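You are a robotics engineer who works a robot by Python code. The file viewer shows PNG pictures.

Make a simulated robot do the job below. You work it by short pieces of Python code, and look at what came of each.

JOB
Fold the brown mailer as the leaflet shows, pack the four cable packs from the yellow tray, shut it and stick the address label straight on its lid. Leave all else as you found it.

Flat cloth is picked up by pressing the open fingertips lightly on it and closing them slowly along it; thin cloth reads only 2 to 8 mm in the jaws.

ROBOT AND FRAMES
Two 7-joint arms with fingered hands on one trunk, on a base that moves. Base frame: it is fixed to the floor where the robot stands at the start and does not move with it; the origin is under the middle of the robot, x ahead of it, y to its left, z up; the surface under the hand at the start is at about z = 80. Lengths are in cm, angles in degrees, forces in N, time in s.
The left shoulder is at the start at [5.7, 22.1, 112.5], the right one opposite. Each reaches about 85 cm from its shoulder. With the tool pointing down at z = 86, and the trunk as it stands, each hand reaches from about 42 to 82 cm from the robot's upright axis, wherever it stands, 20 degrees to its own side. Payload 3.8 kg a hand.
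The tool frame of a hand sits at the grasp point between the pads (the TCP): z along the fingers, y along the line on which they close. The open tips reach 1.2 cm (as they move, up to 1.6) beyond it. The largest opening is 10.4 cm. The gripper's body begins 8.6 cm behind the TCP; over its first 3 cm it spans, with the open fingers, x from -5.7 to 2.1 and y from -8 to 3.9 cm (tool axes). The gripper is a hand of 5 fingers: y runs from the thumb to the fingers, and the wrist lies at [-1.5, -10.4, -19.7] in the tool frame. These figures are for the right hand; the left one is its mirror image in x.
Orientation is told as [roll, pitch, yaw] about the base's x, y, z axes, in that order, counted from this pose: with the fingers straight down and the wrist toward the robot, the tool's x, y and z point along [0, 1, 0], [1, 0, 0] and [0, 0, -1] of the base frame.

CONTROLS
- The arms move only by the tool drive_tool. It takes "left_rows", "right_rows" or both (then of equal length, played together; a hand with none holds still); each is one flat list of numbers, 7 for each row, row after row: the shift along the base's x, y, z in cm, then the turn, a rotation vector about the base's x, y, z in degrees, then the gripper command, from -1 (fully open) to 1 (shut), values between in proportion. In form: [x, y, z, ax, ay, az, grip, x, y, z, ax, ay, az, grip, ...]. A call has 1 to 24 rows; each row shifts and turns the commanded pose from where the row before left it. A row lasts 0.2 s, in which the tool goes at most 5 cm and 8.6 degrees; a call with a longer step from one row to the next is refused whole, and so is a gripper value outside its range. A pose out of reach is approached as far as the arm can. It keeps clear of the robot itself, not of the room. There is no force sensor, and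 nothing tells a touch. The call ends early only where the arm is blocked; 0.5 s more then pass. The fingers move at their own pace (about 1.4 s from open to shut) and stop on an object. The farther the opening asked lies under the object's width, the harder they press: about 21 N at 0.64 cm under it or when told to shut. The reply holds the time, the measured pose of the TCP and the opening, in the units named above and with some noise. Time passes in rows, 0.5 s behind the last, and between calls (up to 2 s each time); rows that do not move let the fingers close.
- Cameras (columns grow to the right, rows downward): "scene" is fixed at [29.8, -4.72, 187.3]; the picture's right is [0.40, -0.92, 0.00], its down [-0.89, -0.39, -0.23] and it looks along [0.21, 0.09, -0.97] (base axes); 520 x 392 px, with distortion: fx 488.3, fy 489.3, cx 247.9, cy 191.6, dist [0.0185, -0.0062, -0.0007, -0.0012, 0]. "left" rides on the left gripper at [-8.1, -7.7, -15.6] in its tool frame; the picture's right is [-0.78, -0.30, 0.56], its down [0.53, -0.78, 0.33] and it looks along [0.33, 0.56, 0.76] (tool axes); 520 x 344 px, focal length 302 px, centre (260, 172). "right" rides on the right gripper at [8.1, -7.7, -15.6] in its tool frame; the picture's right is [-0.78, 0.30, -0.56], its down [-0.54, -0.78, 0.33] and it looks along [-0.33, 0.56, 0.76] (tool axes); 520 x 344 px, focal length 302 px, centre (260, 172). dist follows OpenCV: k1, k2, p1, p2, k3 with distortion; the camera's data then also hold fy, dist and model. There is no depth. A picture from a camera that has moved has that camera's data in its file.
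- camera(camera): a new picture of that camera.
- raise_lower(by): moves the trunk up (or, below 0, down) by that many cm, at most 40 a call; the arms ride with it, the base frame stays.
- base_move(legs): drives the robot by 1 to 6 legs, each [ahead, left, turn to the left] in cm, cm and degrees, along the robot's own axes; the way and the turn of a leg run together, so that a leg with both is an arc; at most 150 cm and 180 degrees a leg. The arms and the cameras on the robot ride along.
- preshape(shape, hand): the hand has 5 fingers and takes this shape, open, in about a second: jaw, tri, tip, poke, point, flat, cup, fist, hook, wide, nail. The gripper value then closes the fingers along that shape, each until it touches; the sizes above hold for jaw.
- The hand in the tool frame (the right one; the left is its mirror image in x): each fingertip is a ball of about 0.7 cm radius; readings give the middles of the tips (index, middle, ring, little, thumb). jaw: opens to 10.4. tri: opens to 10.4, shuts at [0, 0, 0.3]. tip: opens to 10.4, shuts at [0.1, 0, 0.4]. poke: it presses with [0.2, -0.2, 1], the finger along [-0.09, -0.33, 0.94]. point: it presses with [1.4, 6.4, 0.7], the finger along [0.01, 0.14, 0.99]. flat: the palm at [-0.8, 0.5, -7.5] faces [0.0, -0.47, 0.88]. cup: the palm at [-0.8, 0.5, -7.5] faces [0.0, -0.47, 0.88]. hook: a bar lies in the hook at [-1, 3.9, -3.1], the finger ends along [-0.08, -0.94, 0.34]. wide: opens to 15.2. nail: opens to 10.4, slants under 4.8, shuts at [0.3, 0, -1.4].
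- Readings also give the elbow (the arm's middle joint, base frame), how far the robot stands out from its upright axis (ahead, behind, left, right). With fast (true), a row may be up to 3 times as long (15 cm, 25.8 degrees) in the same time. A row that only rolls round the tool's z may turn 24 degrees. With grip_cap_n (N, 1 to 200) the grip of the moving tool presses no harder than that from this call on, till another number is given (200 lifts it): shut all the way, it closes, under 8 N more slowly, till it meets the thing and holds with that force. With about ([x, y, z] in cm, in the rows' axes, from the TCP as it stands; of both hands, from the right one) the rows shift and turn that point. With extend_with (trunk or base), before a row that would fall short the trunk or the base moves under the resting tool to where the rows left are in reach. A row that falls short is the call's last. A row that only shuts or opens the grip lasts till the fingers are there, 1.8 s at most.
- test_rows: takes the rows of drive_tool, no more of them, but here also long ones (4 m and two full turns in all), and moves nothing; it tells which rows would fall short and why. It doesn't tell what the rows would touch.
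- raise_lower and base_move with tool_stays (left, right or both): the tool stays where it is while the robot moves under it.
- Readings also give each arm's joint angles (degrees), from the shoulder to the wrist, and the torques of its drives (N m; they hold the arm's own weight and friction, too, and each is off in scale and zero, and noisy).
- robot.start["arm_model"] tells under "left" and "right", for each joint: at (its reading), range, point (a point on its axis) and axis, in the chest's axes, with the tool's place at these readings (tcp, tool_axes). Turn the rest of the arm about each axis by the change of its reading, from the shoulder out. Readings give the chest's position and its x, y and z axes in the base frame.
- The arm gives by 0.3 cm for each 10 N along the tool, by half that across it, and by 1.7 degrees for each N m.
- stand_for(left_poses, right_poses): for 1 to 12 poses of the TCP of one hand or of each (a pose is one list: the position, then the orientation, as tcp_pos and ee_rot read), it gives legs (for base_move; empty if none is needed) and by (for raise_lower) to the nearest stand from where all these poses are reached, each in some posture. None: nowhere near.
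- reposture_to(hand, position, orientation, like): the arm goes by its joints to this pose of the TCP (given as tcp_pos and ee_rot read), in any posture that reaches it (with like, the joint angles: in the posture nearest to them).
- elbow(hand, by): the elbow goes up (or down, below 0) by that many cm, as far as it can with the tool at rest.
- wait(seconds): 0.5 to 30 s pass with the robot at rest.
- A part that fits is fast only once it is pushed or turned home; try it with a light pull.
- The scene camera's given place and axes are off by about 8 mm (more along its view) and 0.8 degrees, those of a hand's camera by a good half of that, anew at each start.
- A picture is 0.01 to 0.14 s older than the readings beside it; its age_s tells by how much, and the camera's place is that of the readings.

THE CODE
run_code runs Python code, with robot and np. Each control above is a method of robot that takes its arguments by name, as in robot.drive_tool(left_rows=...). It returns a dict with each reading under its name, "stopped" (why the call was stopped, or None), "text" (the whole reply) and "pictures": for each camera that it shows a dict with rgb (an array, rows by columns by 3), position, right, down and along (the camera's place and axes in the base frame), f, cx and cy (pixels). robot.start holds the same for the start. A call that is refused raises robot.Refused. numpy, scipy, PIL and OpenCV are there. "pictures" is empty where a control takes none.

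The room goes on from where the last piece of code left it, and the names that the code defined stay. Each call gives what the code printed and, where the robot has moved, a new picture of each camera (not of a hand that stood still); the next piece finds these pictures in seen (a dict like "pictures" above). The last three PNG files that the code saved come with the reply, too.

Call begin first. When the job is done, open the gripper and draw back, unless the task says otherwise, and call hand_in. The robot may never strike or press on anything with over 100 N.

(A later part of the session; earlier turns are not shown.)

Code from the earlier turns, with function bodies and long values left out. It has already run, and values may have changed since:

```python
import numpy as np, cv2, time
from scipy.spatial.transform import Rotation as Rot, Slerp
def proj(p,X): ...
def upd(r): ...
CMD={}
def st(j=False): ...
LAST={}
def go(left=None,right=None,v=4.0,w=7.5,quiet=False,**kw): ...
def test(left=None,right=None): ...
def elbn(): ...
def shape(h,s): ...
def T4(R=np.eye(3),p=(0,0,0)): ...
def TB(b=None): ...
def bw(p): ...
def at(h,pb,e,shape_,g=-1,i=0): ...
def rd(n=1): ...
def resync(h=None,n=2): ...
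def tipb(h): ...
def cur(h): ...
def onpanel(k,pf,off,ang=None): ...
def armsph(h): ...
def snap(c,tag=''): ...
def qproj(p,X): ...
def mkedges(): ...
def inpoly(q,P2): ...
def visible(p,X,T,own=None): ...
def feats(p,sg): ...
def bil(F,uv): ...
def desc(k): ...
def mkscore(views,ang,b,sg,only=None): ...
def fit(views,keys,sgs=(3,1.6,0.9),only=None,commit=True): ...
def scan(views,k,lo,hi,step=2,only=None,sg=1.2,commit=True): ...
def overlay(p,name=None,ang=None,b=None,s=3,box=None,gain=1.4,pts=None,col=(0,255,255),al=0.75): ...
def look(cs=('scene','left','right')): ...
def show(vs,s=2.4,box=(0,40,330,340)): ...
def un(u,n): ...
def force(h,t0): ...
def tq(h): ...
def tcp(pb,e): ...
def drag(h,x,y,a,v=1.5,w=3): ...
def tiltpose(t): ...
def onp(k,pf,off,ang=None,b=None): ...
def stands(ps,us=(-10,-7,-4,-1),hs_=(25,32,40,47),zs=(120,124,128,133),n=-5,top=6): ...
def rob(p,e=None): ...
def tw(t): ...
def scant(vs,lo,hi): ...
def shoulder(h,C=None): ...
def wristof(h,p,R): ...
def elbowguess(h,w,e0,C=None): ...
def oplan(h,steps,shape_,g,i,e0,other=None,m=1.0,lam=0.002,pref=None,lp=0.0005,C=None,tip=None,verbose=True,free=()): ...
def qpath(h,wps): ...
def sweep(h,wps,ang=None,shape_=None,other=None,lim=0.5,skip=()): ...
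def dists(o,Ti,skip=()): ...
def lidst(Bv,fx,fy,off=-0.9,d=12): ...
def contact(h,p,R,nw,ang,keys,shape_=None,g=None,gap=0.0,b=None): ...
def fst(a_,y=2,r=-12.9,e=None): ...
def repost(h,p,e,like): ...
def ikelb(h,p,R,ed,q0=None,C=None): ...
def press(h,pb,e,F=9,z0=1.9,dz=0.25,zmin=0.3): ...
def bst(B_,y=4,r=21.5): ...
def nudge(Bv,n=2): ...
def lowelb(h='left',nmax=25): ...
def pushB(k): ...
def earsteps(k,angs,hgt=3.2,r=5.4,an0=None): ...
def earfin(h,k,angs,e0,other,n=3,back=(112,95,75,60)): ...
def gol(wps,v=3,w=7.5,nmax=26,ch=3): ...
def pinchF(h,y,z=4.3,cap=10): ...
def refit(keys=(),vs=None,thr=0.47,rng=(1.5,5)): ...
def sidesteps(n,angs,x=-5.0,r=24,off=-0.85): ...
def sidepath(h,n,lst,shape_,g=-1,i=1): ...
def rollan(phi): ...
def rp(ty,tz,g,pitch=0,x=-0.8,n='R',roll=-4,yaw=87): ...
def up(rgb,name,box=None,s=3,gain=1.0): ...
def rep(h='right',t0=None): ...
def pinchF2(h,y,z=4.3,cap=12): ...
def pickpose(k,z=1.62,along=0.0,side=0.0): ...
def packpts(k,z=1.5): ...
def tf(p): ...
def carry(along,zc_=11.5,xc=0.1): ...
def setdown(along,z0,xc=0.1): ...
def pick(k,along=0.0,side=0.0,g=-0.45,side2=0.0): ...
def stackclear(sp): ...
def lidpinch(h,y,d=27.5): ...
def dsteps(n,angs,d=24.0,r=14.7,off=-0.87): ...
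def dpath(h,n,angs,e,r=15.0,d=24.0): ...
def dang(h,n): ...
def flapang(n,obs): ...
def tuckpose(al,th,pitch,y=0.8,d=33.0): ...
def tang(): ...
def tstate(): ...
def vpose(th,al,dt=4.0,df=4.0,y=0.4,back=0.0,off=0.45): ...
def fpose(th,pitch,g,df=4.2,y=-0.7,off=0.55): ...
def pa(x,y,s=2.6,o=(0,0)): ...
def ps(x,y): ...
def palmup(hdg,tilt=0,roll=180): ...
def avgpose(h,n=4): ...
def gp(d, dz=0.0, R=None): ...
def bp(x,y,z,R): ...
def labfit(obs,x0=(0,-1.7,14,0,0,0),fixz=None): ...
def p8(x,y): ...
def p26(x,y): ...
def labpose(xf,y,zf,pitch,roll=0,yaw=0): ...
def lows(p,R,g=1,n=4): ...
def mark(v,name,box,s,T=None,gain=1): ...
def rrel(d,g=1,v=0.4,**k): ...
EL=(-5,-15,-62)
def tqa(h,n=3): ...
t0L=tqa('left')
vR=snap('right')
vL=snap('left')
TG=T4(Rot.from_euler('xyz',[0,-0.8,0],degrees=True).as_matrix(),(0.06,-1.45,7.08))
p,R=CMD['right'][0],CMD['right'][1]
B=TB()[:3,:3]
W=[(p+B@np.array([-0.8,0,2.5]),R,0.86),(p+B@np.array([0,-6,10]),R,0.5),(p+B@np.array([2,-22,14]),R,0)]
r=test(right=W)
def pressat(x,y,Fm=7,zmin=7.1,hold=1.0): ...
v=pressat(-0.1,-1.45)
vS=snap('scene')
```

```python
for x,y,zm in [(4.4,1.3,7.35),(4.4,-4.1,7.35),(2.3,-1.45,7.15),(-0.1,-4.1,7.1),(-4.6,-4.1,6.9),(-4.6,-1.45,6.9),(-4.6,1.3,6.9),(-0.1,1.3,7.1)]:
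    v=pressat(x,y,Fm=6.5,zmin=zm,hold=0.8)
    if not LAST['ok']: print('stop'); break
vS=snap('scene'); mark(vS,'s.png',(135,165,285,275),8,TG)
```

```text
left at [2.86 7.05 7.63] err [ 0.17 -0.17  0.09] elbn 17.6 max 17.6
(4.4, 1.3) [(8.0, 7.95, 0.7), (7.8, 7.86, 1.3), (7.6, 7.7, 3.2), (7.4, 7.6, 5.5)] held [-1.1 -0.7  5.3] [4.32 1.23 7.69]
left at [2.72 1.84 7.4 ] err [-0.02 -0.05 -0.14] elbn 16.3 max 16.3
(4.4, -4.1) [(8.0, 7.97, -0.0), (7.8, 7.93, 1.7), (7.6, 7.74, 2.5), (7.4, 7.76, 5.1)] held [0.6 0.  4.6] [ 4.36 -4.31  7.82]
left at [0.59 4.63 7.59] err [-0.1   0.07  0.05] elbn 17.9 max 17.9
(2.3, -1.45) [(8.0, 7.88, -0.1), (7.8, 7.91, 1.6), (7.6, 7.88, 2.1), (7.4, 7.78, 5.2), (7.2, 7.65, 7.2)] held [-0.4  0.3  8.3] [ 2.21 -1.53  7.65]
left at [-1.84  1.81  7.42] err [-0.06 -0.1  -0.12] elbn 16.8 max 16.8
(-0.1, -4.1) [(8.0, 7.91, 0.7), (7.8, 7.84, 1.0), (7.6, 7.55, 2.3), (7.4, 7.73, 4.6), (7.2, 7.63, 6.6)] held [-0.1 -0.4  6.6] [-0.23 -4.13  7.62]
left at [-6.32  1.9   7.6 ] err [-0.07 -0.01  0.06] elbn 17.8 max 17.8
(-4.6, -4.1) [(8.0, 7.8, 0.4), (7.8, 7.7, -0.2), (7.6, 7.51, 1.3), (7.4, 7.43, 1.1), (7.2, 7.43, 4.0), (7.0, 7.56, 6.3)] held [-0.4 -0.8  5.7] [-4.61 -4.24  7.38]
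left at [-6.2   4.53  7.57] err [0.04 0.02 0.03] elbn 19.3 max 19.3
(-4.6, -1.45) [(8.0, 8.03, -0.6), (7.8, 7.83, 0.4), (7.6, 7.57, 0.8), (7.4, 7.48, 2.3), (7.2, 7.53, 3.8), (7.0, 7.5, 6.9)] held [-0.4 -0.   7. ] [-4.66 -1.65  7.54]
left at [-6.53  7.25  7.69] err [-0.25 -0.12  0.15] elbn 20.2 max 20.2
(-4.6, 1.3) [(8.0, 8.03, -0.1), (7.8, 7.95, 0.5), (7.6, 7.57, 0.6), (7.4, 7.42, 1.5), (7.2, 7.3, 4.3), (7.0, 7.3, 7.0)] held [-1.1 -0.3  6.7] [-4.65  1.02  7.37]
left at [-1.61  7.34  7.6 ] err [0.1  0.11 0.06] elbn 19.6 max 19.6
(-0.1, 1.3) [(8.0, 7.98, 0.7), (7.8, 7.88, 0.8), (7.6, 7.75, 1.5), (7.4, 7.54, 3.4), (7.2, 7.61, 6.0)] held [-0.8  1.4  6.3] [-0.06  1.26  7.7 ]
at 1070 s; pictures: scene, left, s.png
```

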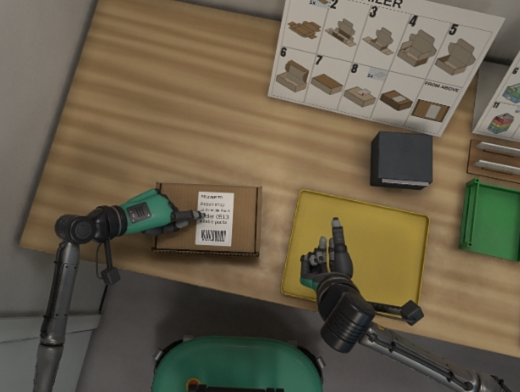

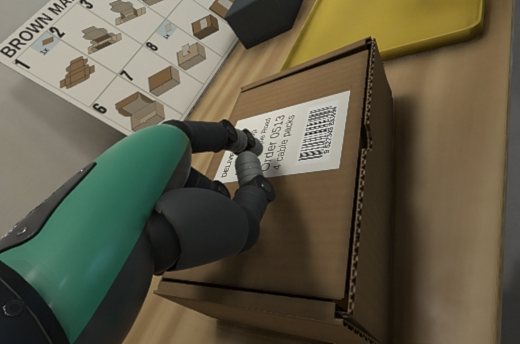

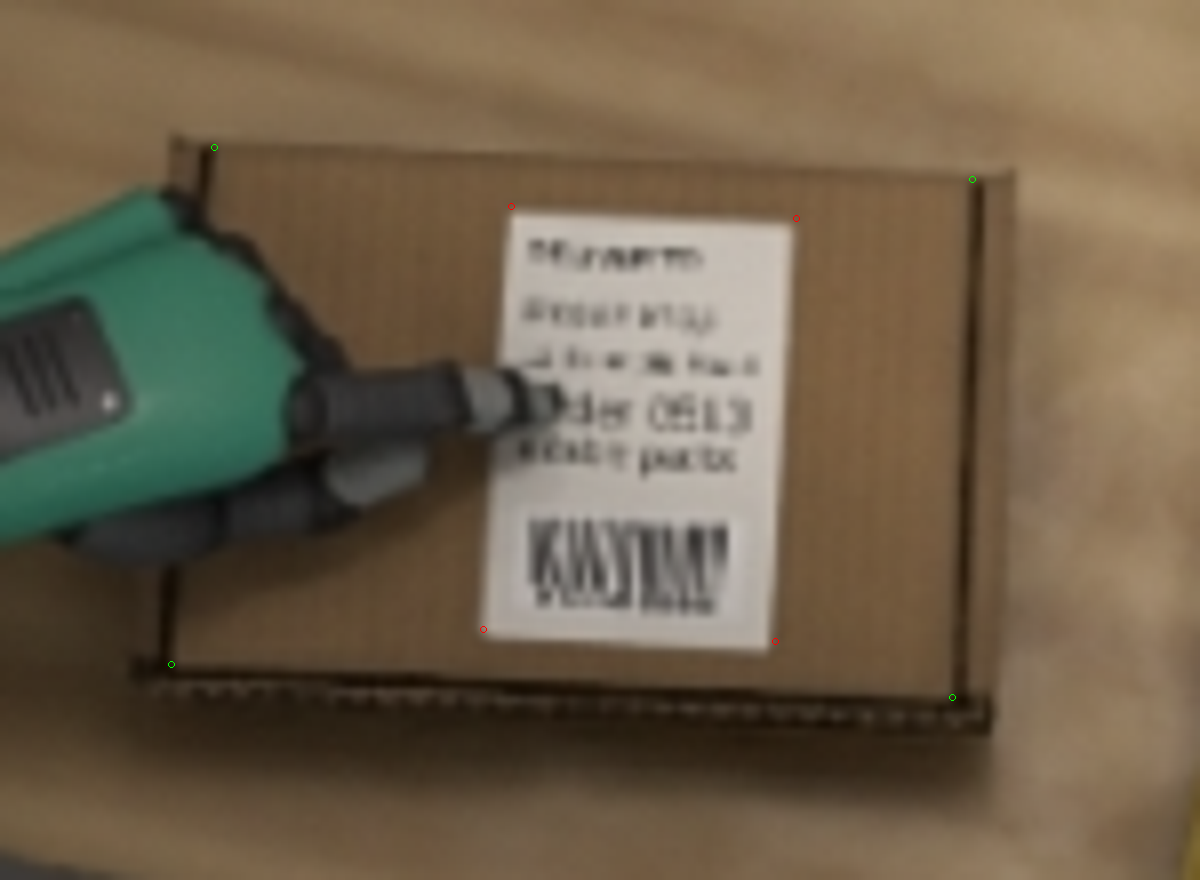

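```python
def sharp(n=4):
    vs=[snap('scene') for i in range(n)]; v=dict(vs[0]); v['rgb']=np.mean([x['rgb'].astype(float) for x in vs],0); return v
import cv2
def shift(a,b,box):
    A_=cv2.cvtColor(a['rgb'].astype('float32'),cv2.COLOR_RGB2GRAY)[box[1]:box[3],box[0]:box[2]]; B_=cv2.cvtColor(b['rgb'].astype('float32'),cv2.COLOR_RGB2GRAY)[box[1]:box[3],box[0]:box[2]]
    M=np.eye(2,3,dtype='float32'); _,M=cv2.findTransformECC(A_,B_,M,cv2.MOTION_TRANSLATION,(3,100,1e-6),None,3); return np.round(M[:,2]/4.6,3)
gol([at('left',(3.5,0.2,9.3),EL,'point')+(-1,)],v=2)
v0=sharp()
go(left=[at('left',(3.5,0.2,8.4),EL,'point')+(-1,)],v=0.6,quiet=True); t0=tqa('left',2)
go(left=[at('left',(3.5,0.2,7.5),EL,'point')+(-1,)],v=0.25,quiet=True)
for y in (0.2,-0.1,-0.4,-0.7,-1.0):
    go(left=[at('left',(3.5,y,7.5),EL,'point')+(-1,)],v=0.15,quiet=True)
    print(y,tipb('left')[0],np.round(TB()[:3,:3].T@force('left',t0),1))
go(left=[at('left',(3.5,-1.0,9.3),EL,'point')+(-1,)],v=0.8,quiet=True)
gol([at('left',(3.5,0.2,9.3),EL,'point')+(-1,)],v=2)
v1=sharp()
print('label shift cm',shift(v0,v1,(192,222,238,249)),'box shift',shift(v0,v1,(243,180,268,262)))
mark(v1,'s.png',(135,165,285,275),8,TG)
```

```text
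left at [2.11 5.9  7.6 ] err [ 0.33 -0.16  0.06] elbn 18.8 max 18.8
0.2 [ 3.5  -0.04  7.75] [-0.   1.1  4.1]
-0.1 [3.48 0.07 7.74] [-0.1  2.   5.8]
-0.4 [ 3.54 -0.38  7.81] [-0.2  2.3  5.9]
-0.7 [ 3.64 -0.61  7.72] [-0.1  2.   5.2]
-1.0 [ 3.49 -1.06  7.59] [-0.6  2.2  6. ]
left at [1.8  6.24 7.49] err [-0.08  0.04 -0.05] elbn 18.9 max 18.9
label shift cm [0.   0.01] box shift [0. 0.]
at 1079 s; pictures: scene, left, s.png
```

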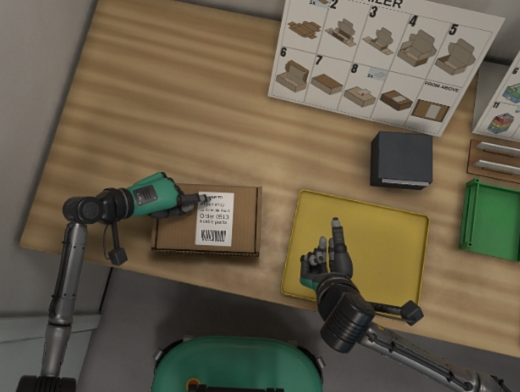

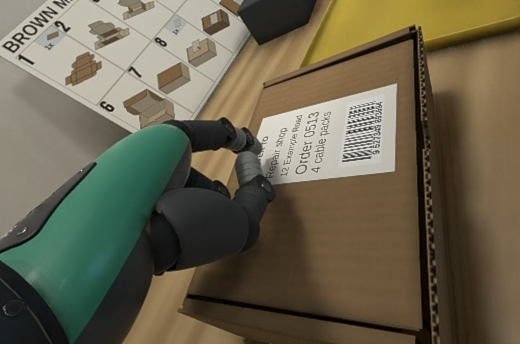

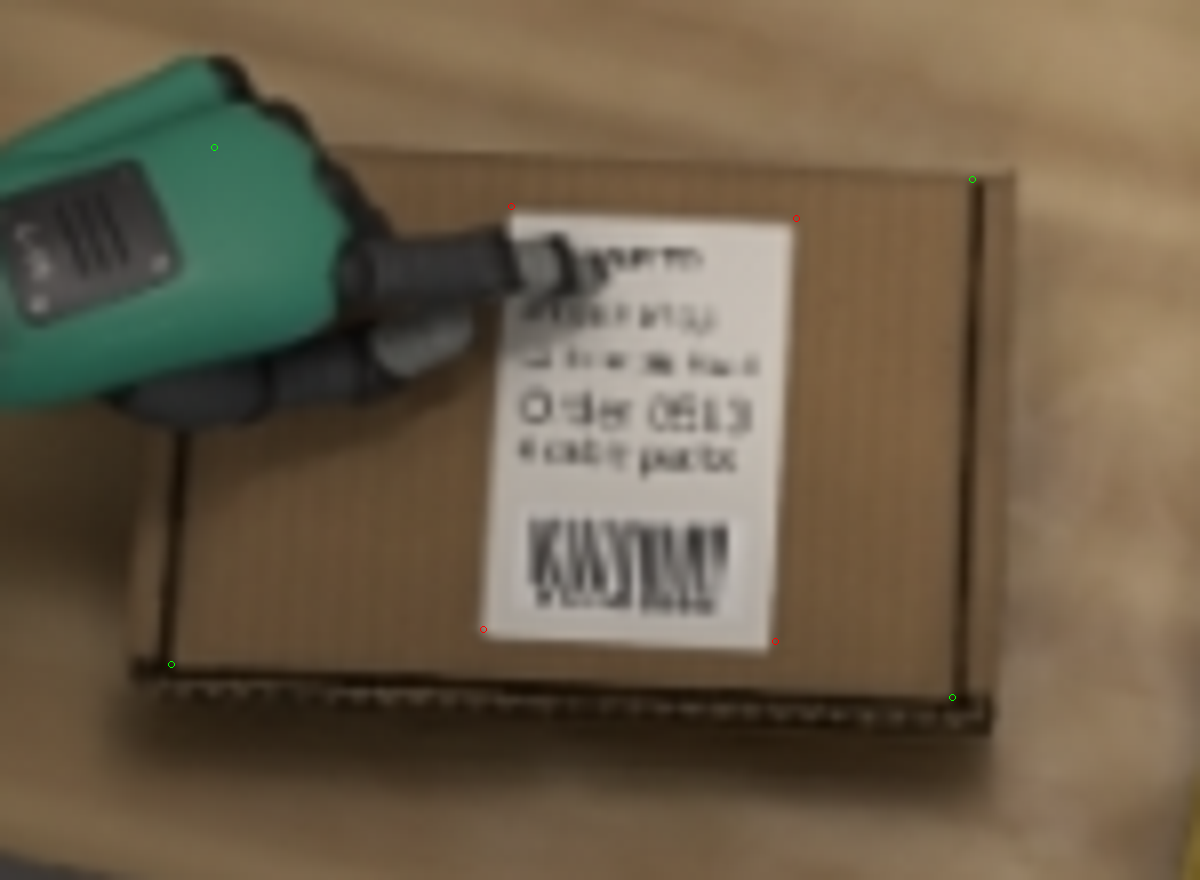

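```python
v=pressat(1.0,-1.45,Fm=9,zmin=6.75,hold=2.0)
gol([at('left',(1,2,14),EL,'point')+(-1,),at('left',(-1,15,20),EL,'point')+(-1,)],v=2.5)
upd(robot.wait(seconds=3))
v2=sharp(6)
print('label shift cm',shift(v0,v2,(192,222,238,249)),'box shift',shift(v0,v2,(243,180,268,262)))
# square-on measurement of label and lid edges in the box frame
from scipy.ndimage import map_coordinates
G=v2['rgb'].mean(2)
def zl(x): return 7.05+0.014*x
def samp(x,y):
    P=np.array([bw((a,b,zl(a))) for a,b in zip(np.ravel(x),np.ravel(y))]); uv=proj(v2,P); return map_coordinates(G,[uv[:,1],uv[:,0]],order=3)
def edge(ax,c,ts,mode,half=0.7):
    out=[]; s=np.linspace(c-half,c+half,57)
    for t in ts:
        g=samp(np.full_like(s,t),s) if ax=='y' else samp(s,np.full_like(s,t))
        if mode=='dark': w=np.clip(np.percentile(g,45)-g,0,None)**2; out.append((w*s).sum()/w.sum())
        else:
            d=np.abs(np.gradient(g)); w=np.clip(d-0.5*d.max(),0,None); out.append((w*s).sum()/w.sum())
    k=np.polyfit(ts,out,1); return round(np.degrees(np.arctan(k[0]))*(1 if ax=='y' else -1),2),round(np.mean(out),2)
xs=np.linspace(-5,5,21); ys=np.linspace(-4.8,1.9,15)
print('label L',edge('y',2.45,xs,'g',.4),'R',edge('y',-5.25,xs,'g',.4),'far',edge('x',5.6,ys,'g',.45),'near',edge('x',-5.8,ys,'g',.45))
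xs=np.linspace(-6,6,25)
print('lid gap L',edge('y',10.7,xs,'dark',.6),'R',edge('y',-10.2,xs,'dark',.6),'front',edge('x',-7.2,np.r_[np.linspace(-9,-3,10),np.linspace(3,9,10)],'dark',.6))
mark(v2,'s.png',(135,165,285,275),8)
up(snap('left'),'l.png',(0,0,520,344),2.6)
```

```text
left at [-0.75  4.44  7.6 ] err [-0.07 -0.11  0.06] elbn 18.7 max 18.7
(1.0, -1.45) [(8.0, 8.06, 0.5), (7.8, 7.73, 0.6), (7.6, 7.63, 1.7), (7.4, 7.6, 3.1), (7.2, 7.73, 5.6), (7.0, 7.68, 7.9), (6.8, 7.72, 10.5)] held [-0.  -0.9 10.3] [ 1.05 -1.61  7.59]
left at [-2.57 21.04 18.18] err [ 0.05  0.08 -0.06] elbn 26.2 max 26.2
label shift cm [-0.  0.] box shift [ 0. -0.]
label L (np.float64(-0.08), np.float64(2.44)) R (np.float64(-0.35), np.float64(-5.2)) far (np.float64(-0.08), np.float64(5.59)) near (np.float64(-0.3), np.float64(-5.87))
lid gap L (np.float64(0.16), np.float64(10.71)) R (np.float64(0.07), np.float64(-10.17)) front (np.float64(-0.62), np.float64(-7.33))
at 1095 s; pictures: scene, left, s.png, l.png
```

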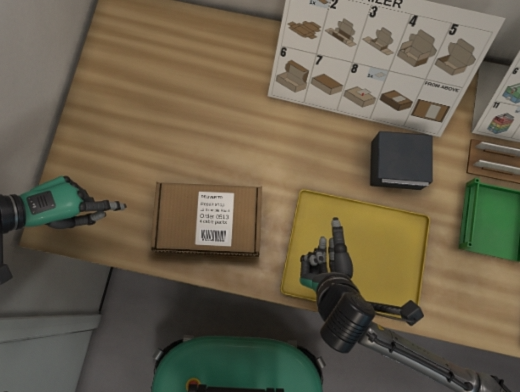

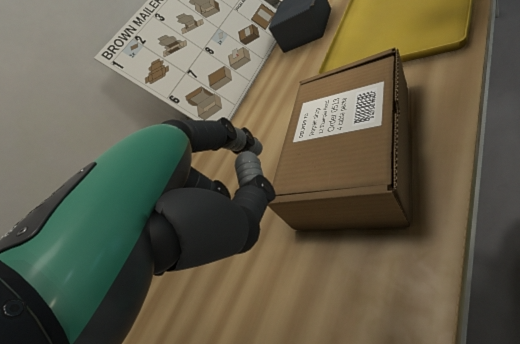

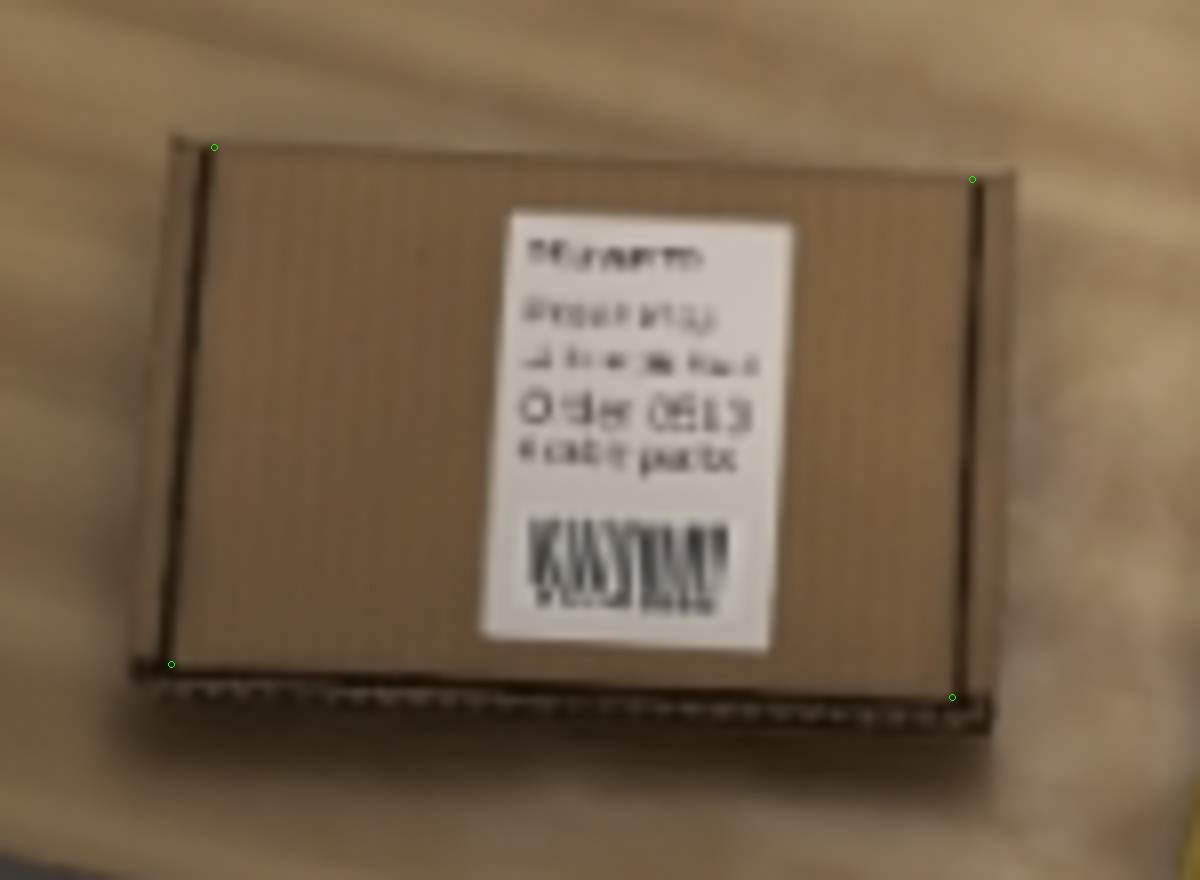

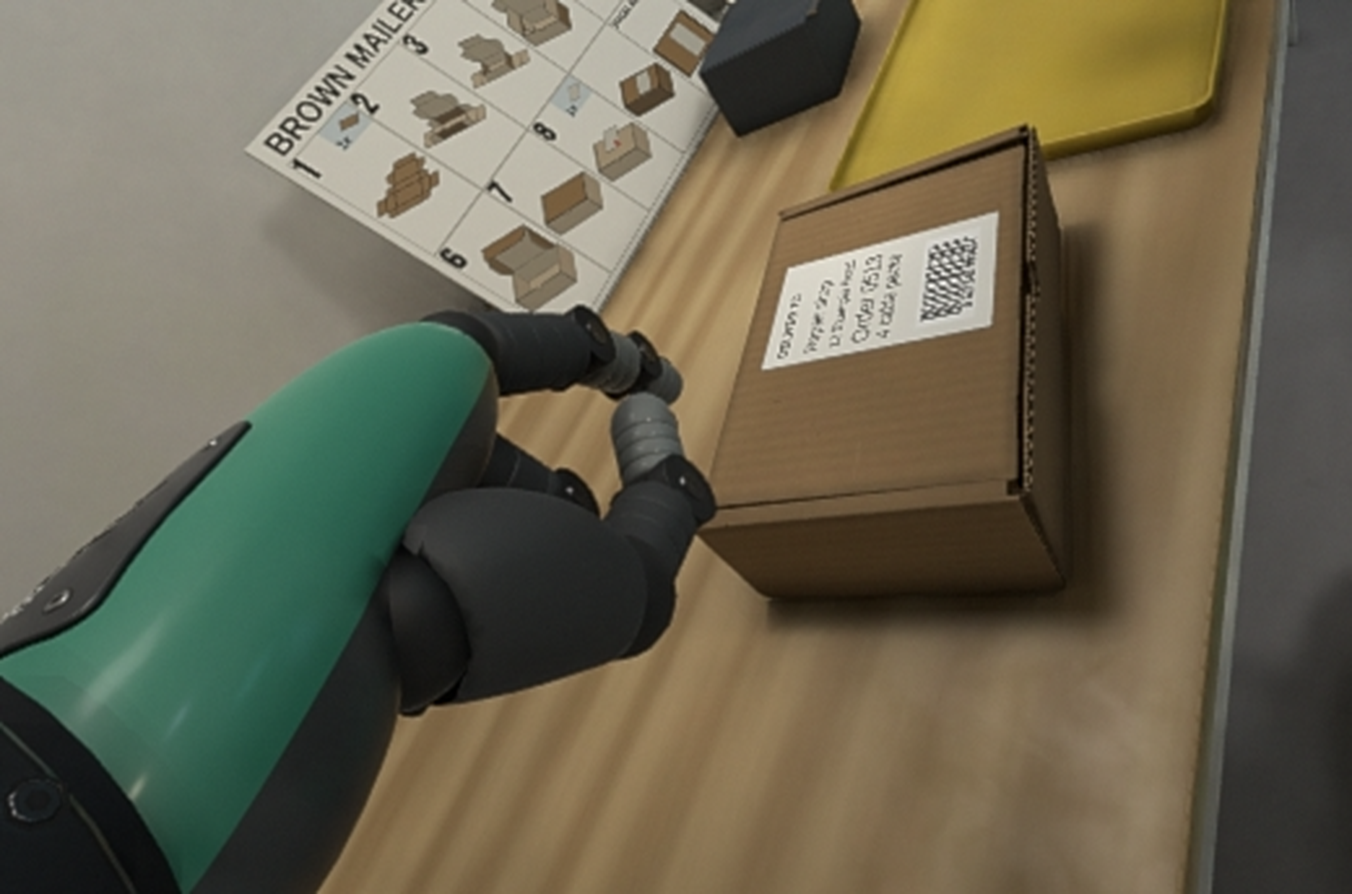

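```python
gol([at('left',(-4,15,26),EL,'point')+(-1,)],v=2.5)
shape('left','jaw')
p,R=CMD['right'][0],CMD['right'][1]
W=[(p+np.array([-1,-4,4.]),R,-1)]
r=test(right=W)
if 'every row is in reach' in r['text']: go(right=W,v=2)
else: go(right=[(p,R,-1)])
upd(robot.wait(seconds=5)); st(1); print(elbn())
v3=sharp(3)
from PIL import Image
s0=robot.start['pictures']['scene']['rgb']
im=np.concatenate([s0,np.clip(v3['rgb'],0,255).astype('uint8')],1)
Image.fromarray(im).resize((im.shape[1]*3//2,im.shape[0]*3//2),Image.BICUBIC).save('cmp.png')
a0={'rgb':s0}
for nm,b in dict(leaflet=(285,10,480,115),printer=(365,125,440,175),tray_far=(380,200,440,235),green=(455,175,520,260),rails=(465,135,520,180)).items():
    try: print(nm,shift(a0,v3,b))
    except Exception as e: print(nm,'fail')
print('label',shift(v2,v3,(192,185,238,249)),'box',shift(v2,v3,(243,180,268,262)))
```

```text
left at [-5.62 21.04 24.25] err [0.01 0.07 0.01] elbn 25.0 max 25.0
every row is in reach
right fingertips at the last pose, as now bent (base frame): [[44.9, -18.4, 104.8], [44.4, -16.8, 104.9], [40.1, -16.9, 110.9], [39.2, -16.1, 111.4], [46.9, -17.1, 111.1]]
right at [ 45.53 -17.49 108.14] [-9.5, 68.7, -169.0] err [ 0.07 -0.19  0.21] [ 0.18 -0.21  0.18] gap 9.57 
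left [30.15, 27.73, 104.2] [-5.0, -14.8, -41.2] gap 9.59 jaw elb [-3.87, 24.76, 105.51]
   q [18.6, 29.7, 14.3, 99.2, 77.8, -99.0, -50.1] tq [9.76, 6.88, 3.67, 5.1, 0.86, 0.73, -0.19]
right [45.57, -17.45, 108.12] [-9.4, 68.7, -168.9] gap 9.66 tri elb [26.8, -54.17, 118.55]
   q [45.1, 63.5, -49.6, 138.6, 47.3, -86.0, -114.3] tq [9.8, 3.35, 6.88, 3.22, -0.29, 0.2, 0.16]
t 1104.1 stopped None base [-2.29, -14.28, 19.9] chest [-4.37, -15.14, 128.57]
25.0
leaflet [ 0. -0.]
printer [-0.16  1.43]
tray_far fail
green [-0.03  0.03]
rails [ 0. -0.]
label [ 0. -0.] box [ 0.   -0.01]
at 1105 s; pictures: scene, right, left, cmp.png
```

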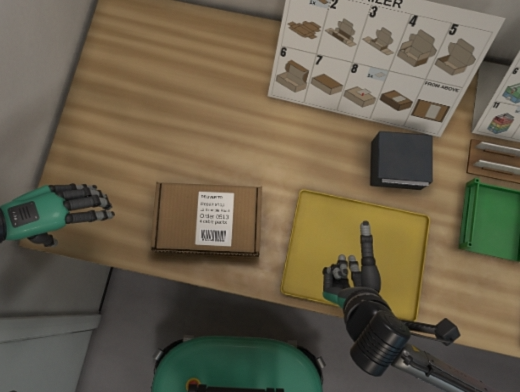

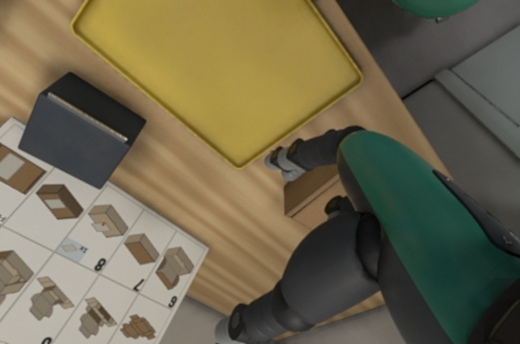

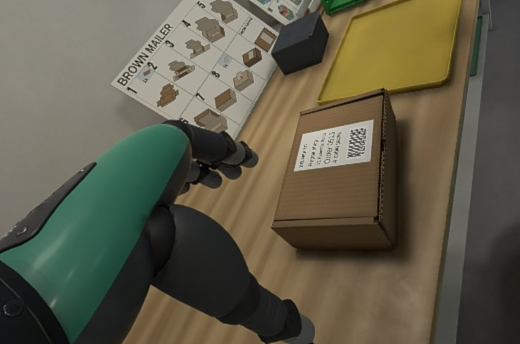

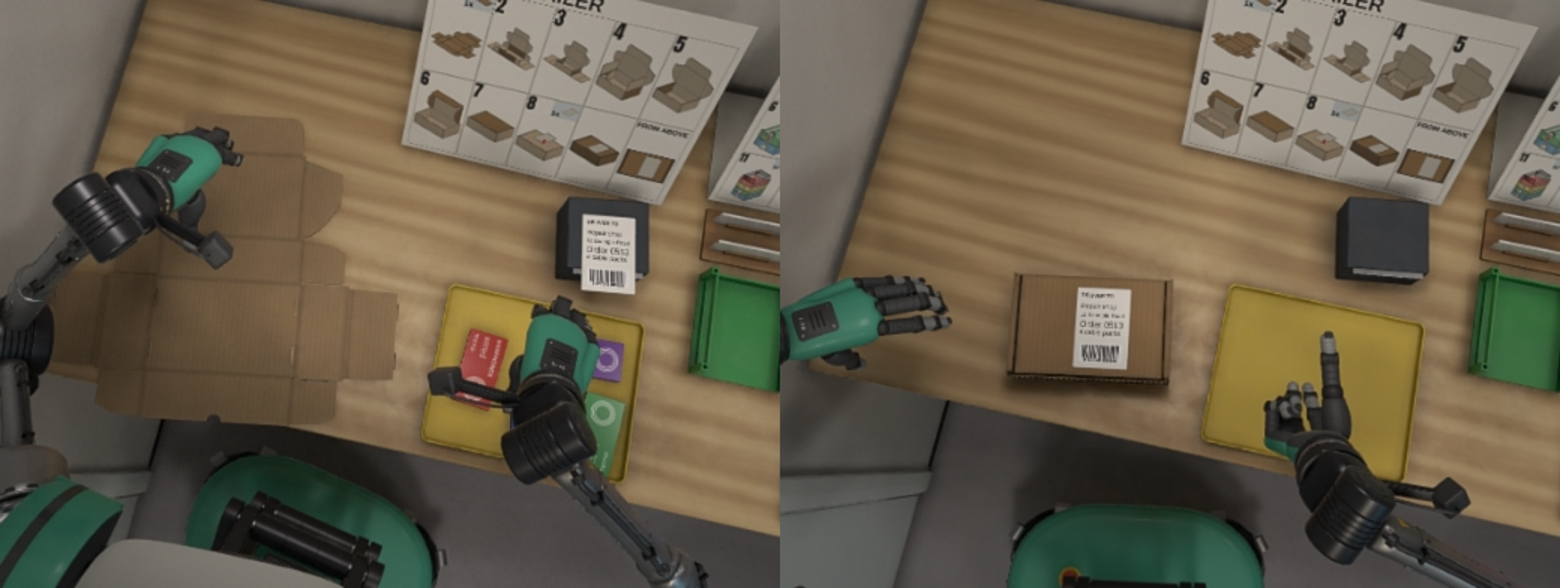

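Request:
hand_in()

```text
Handed in.
```

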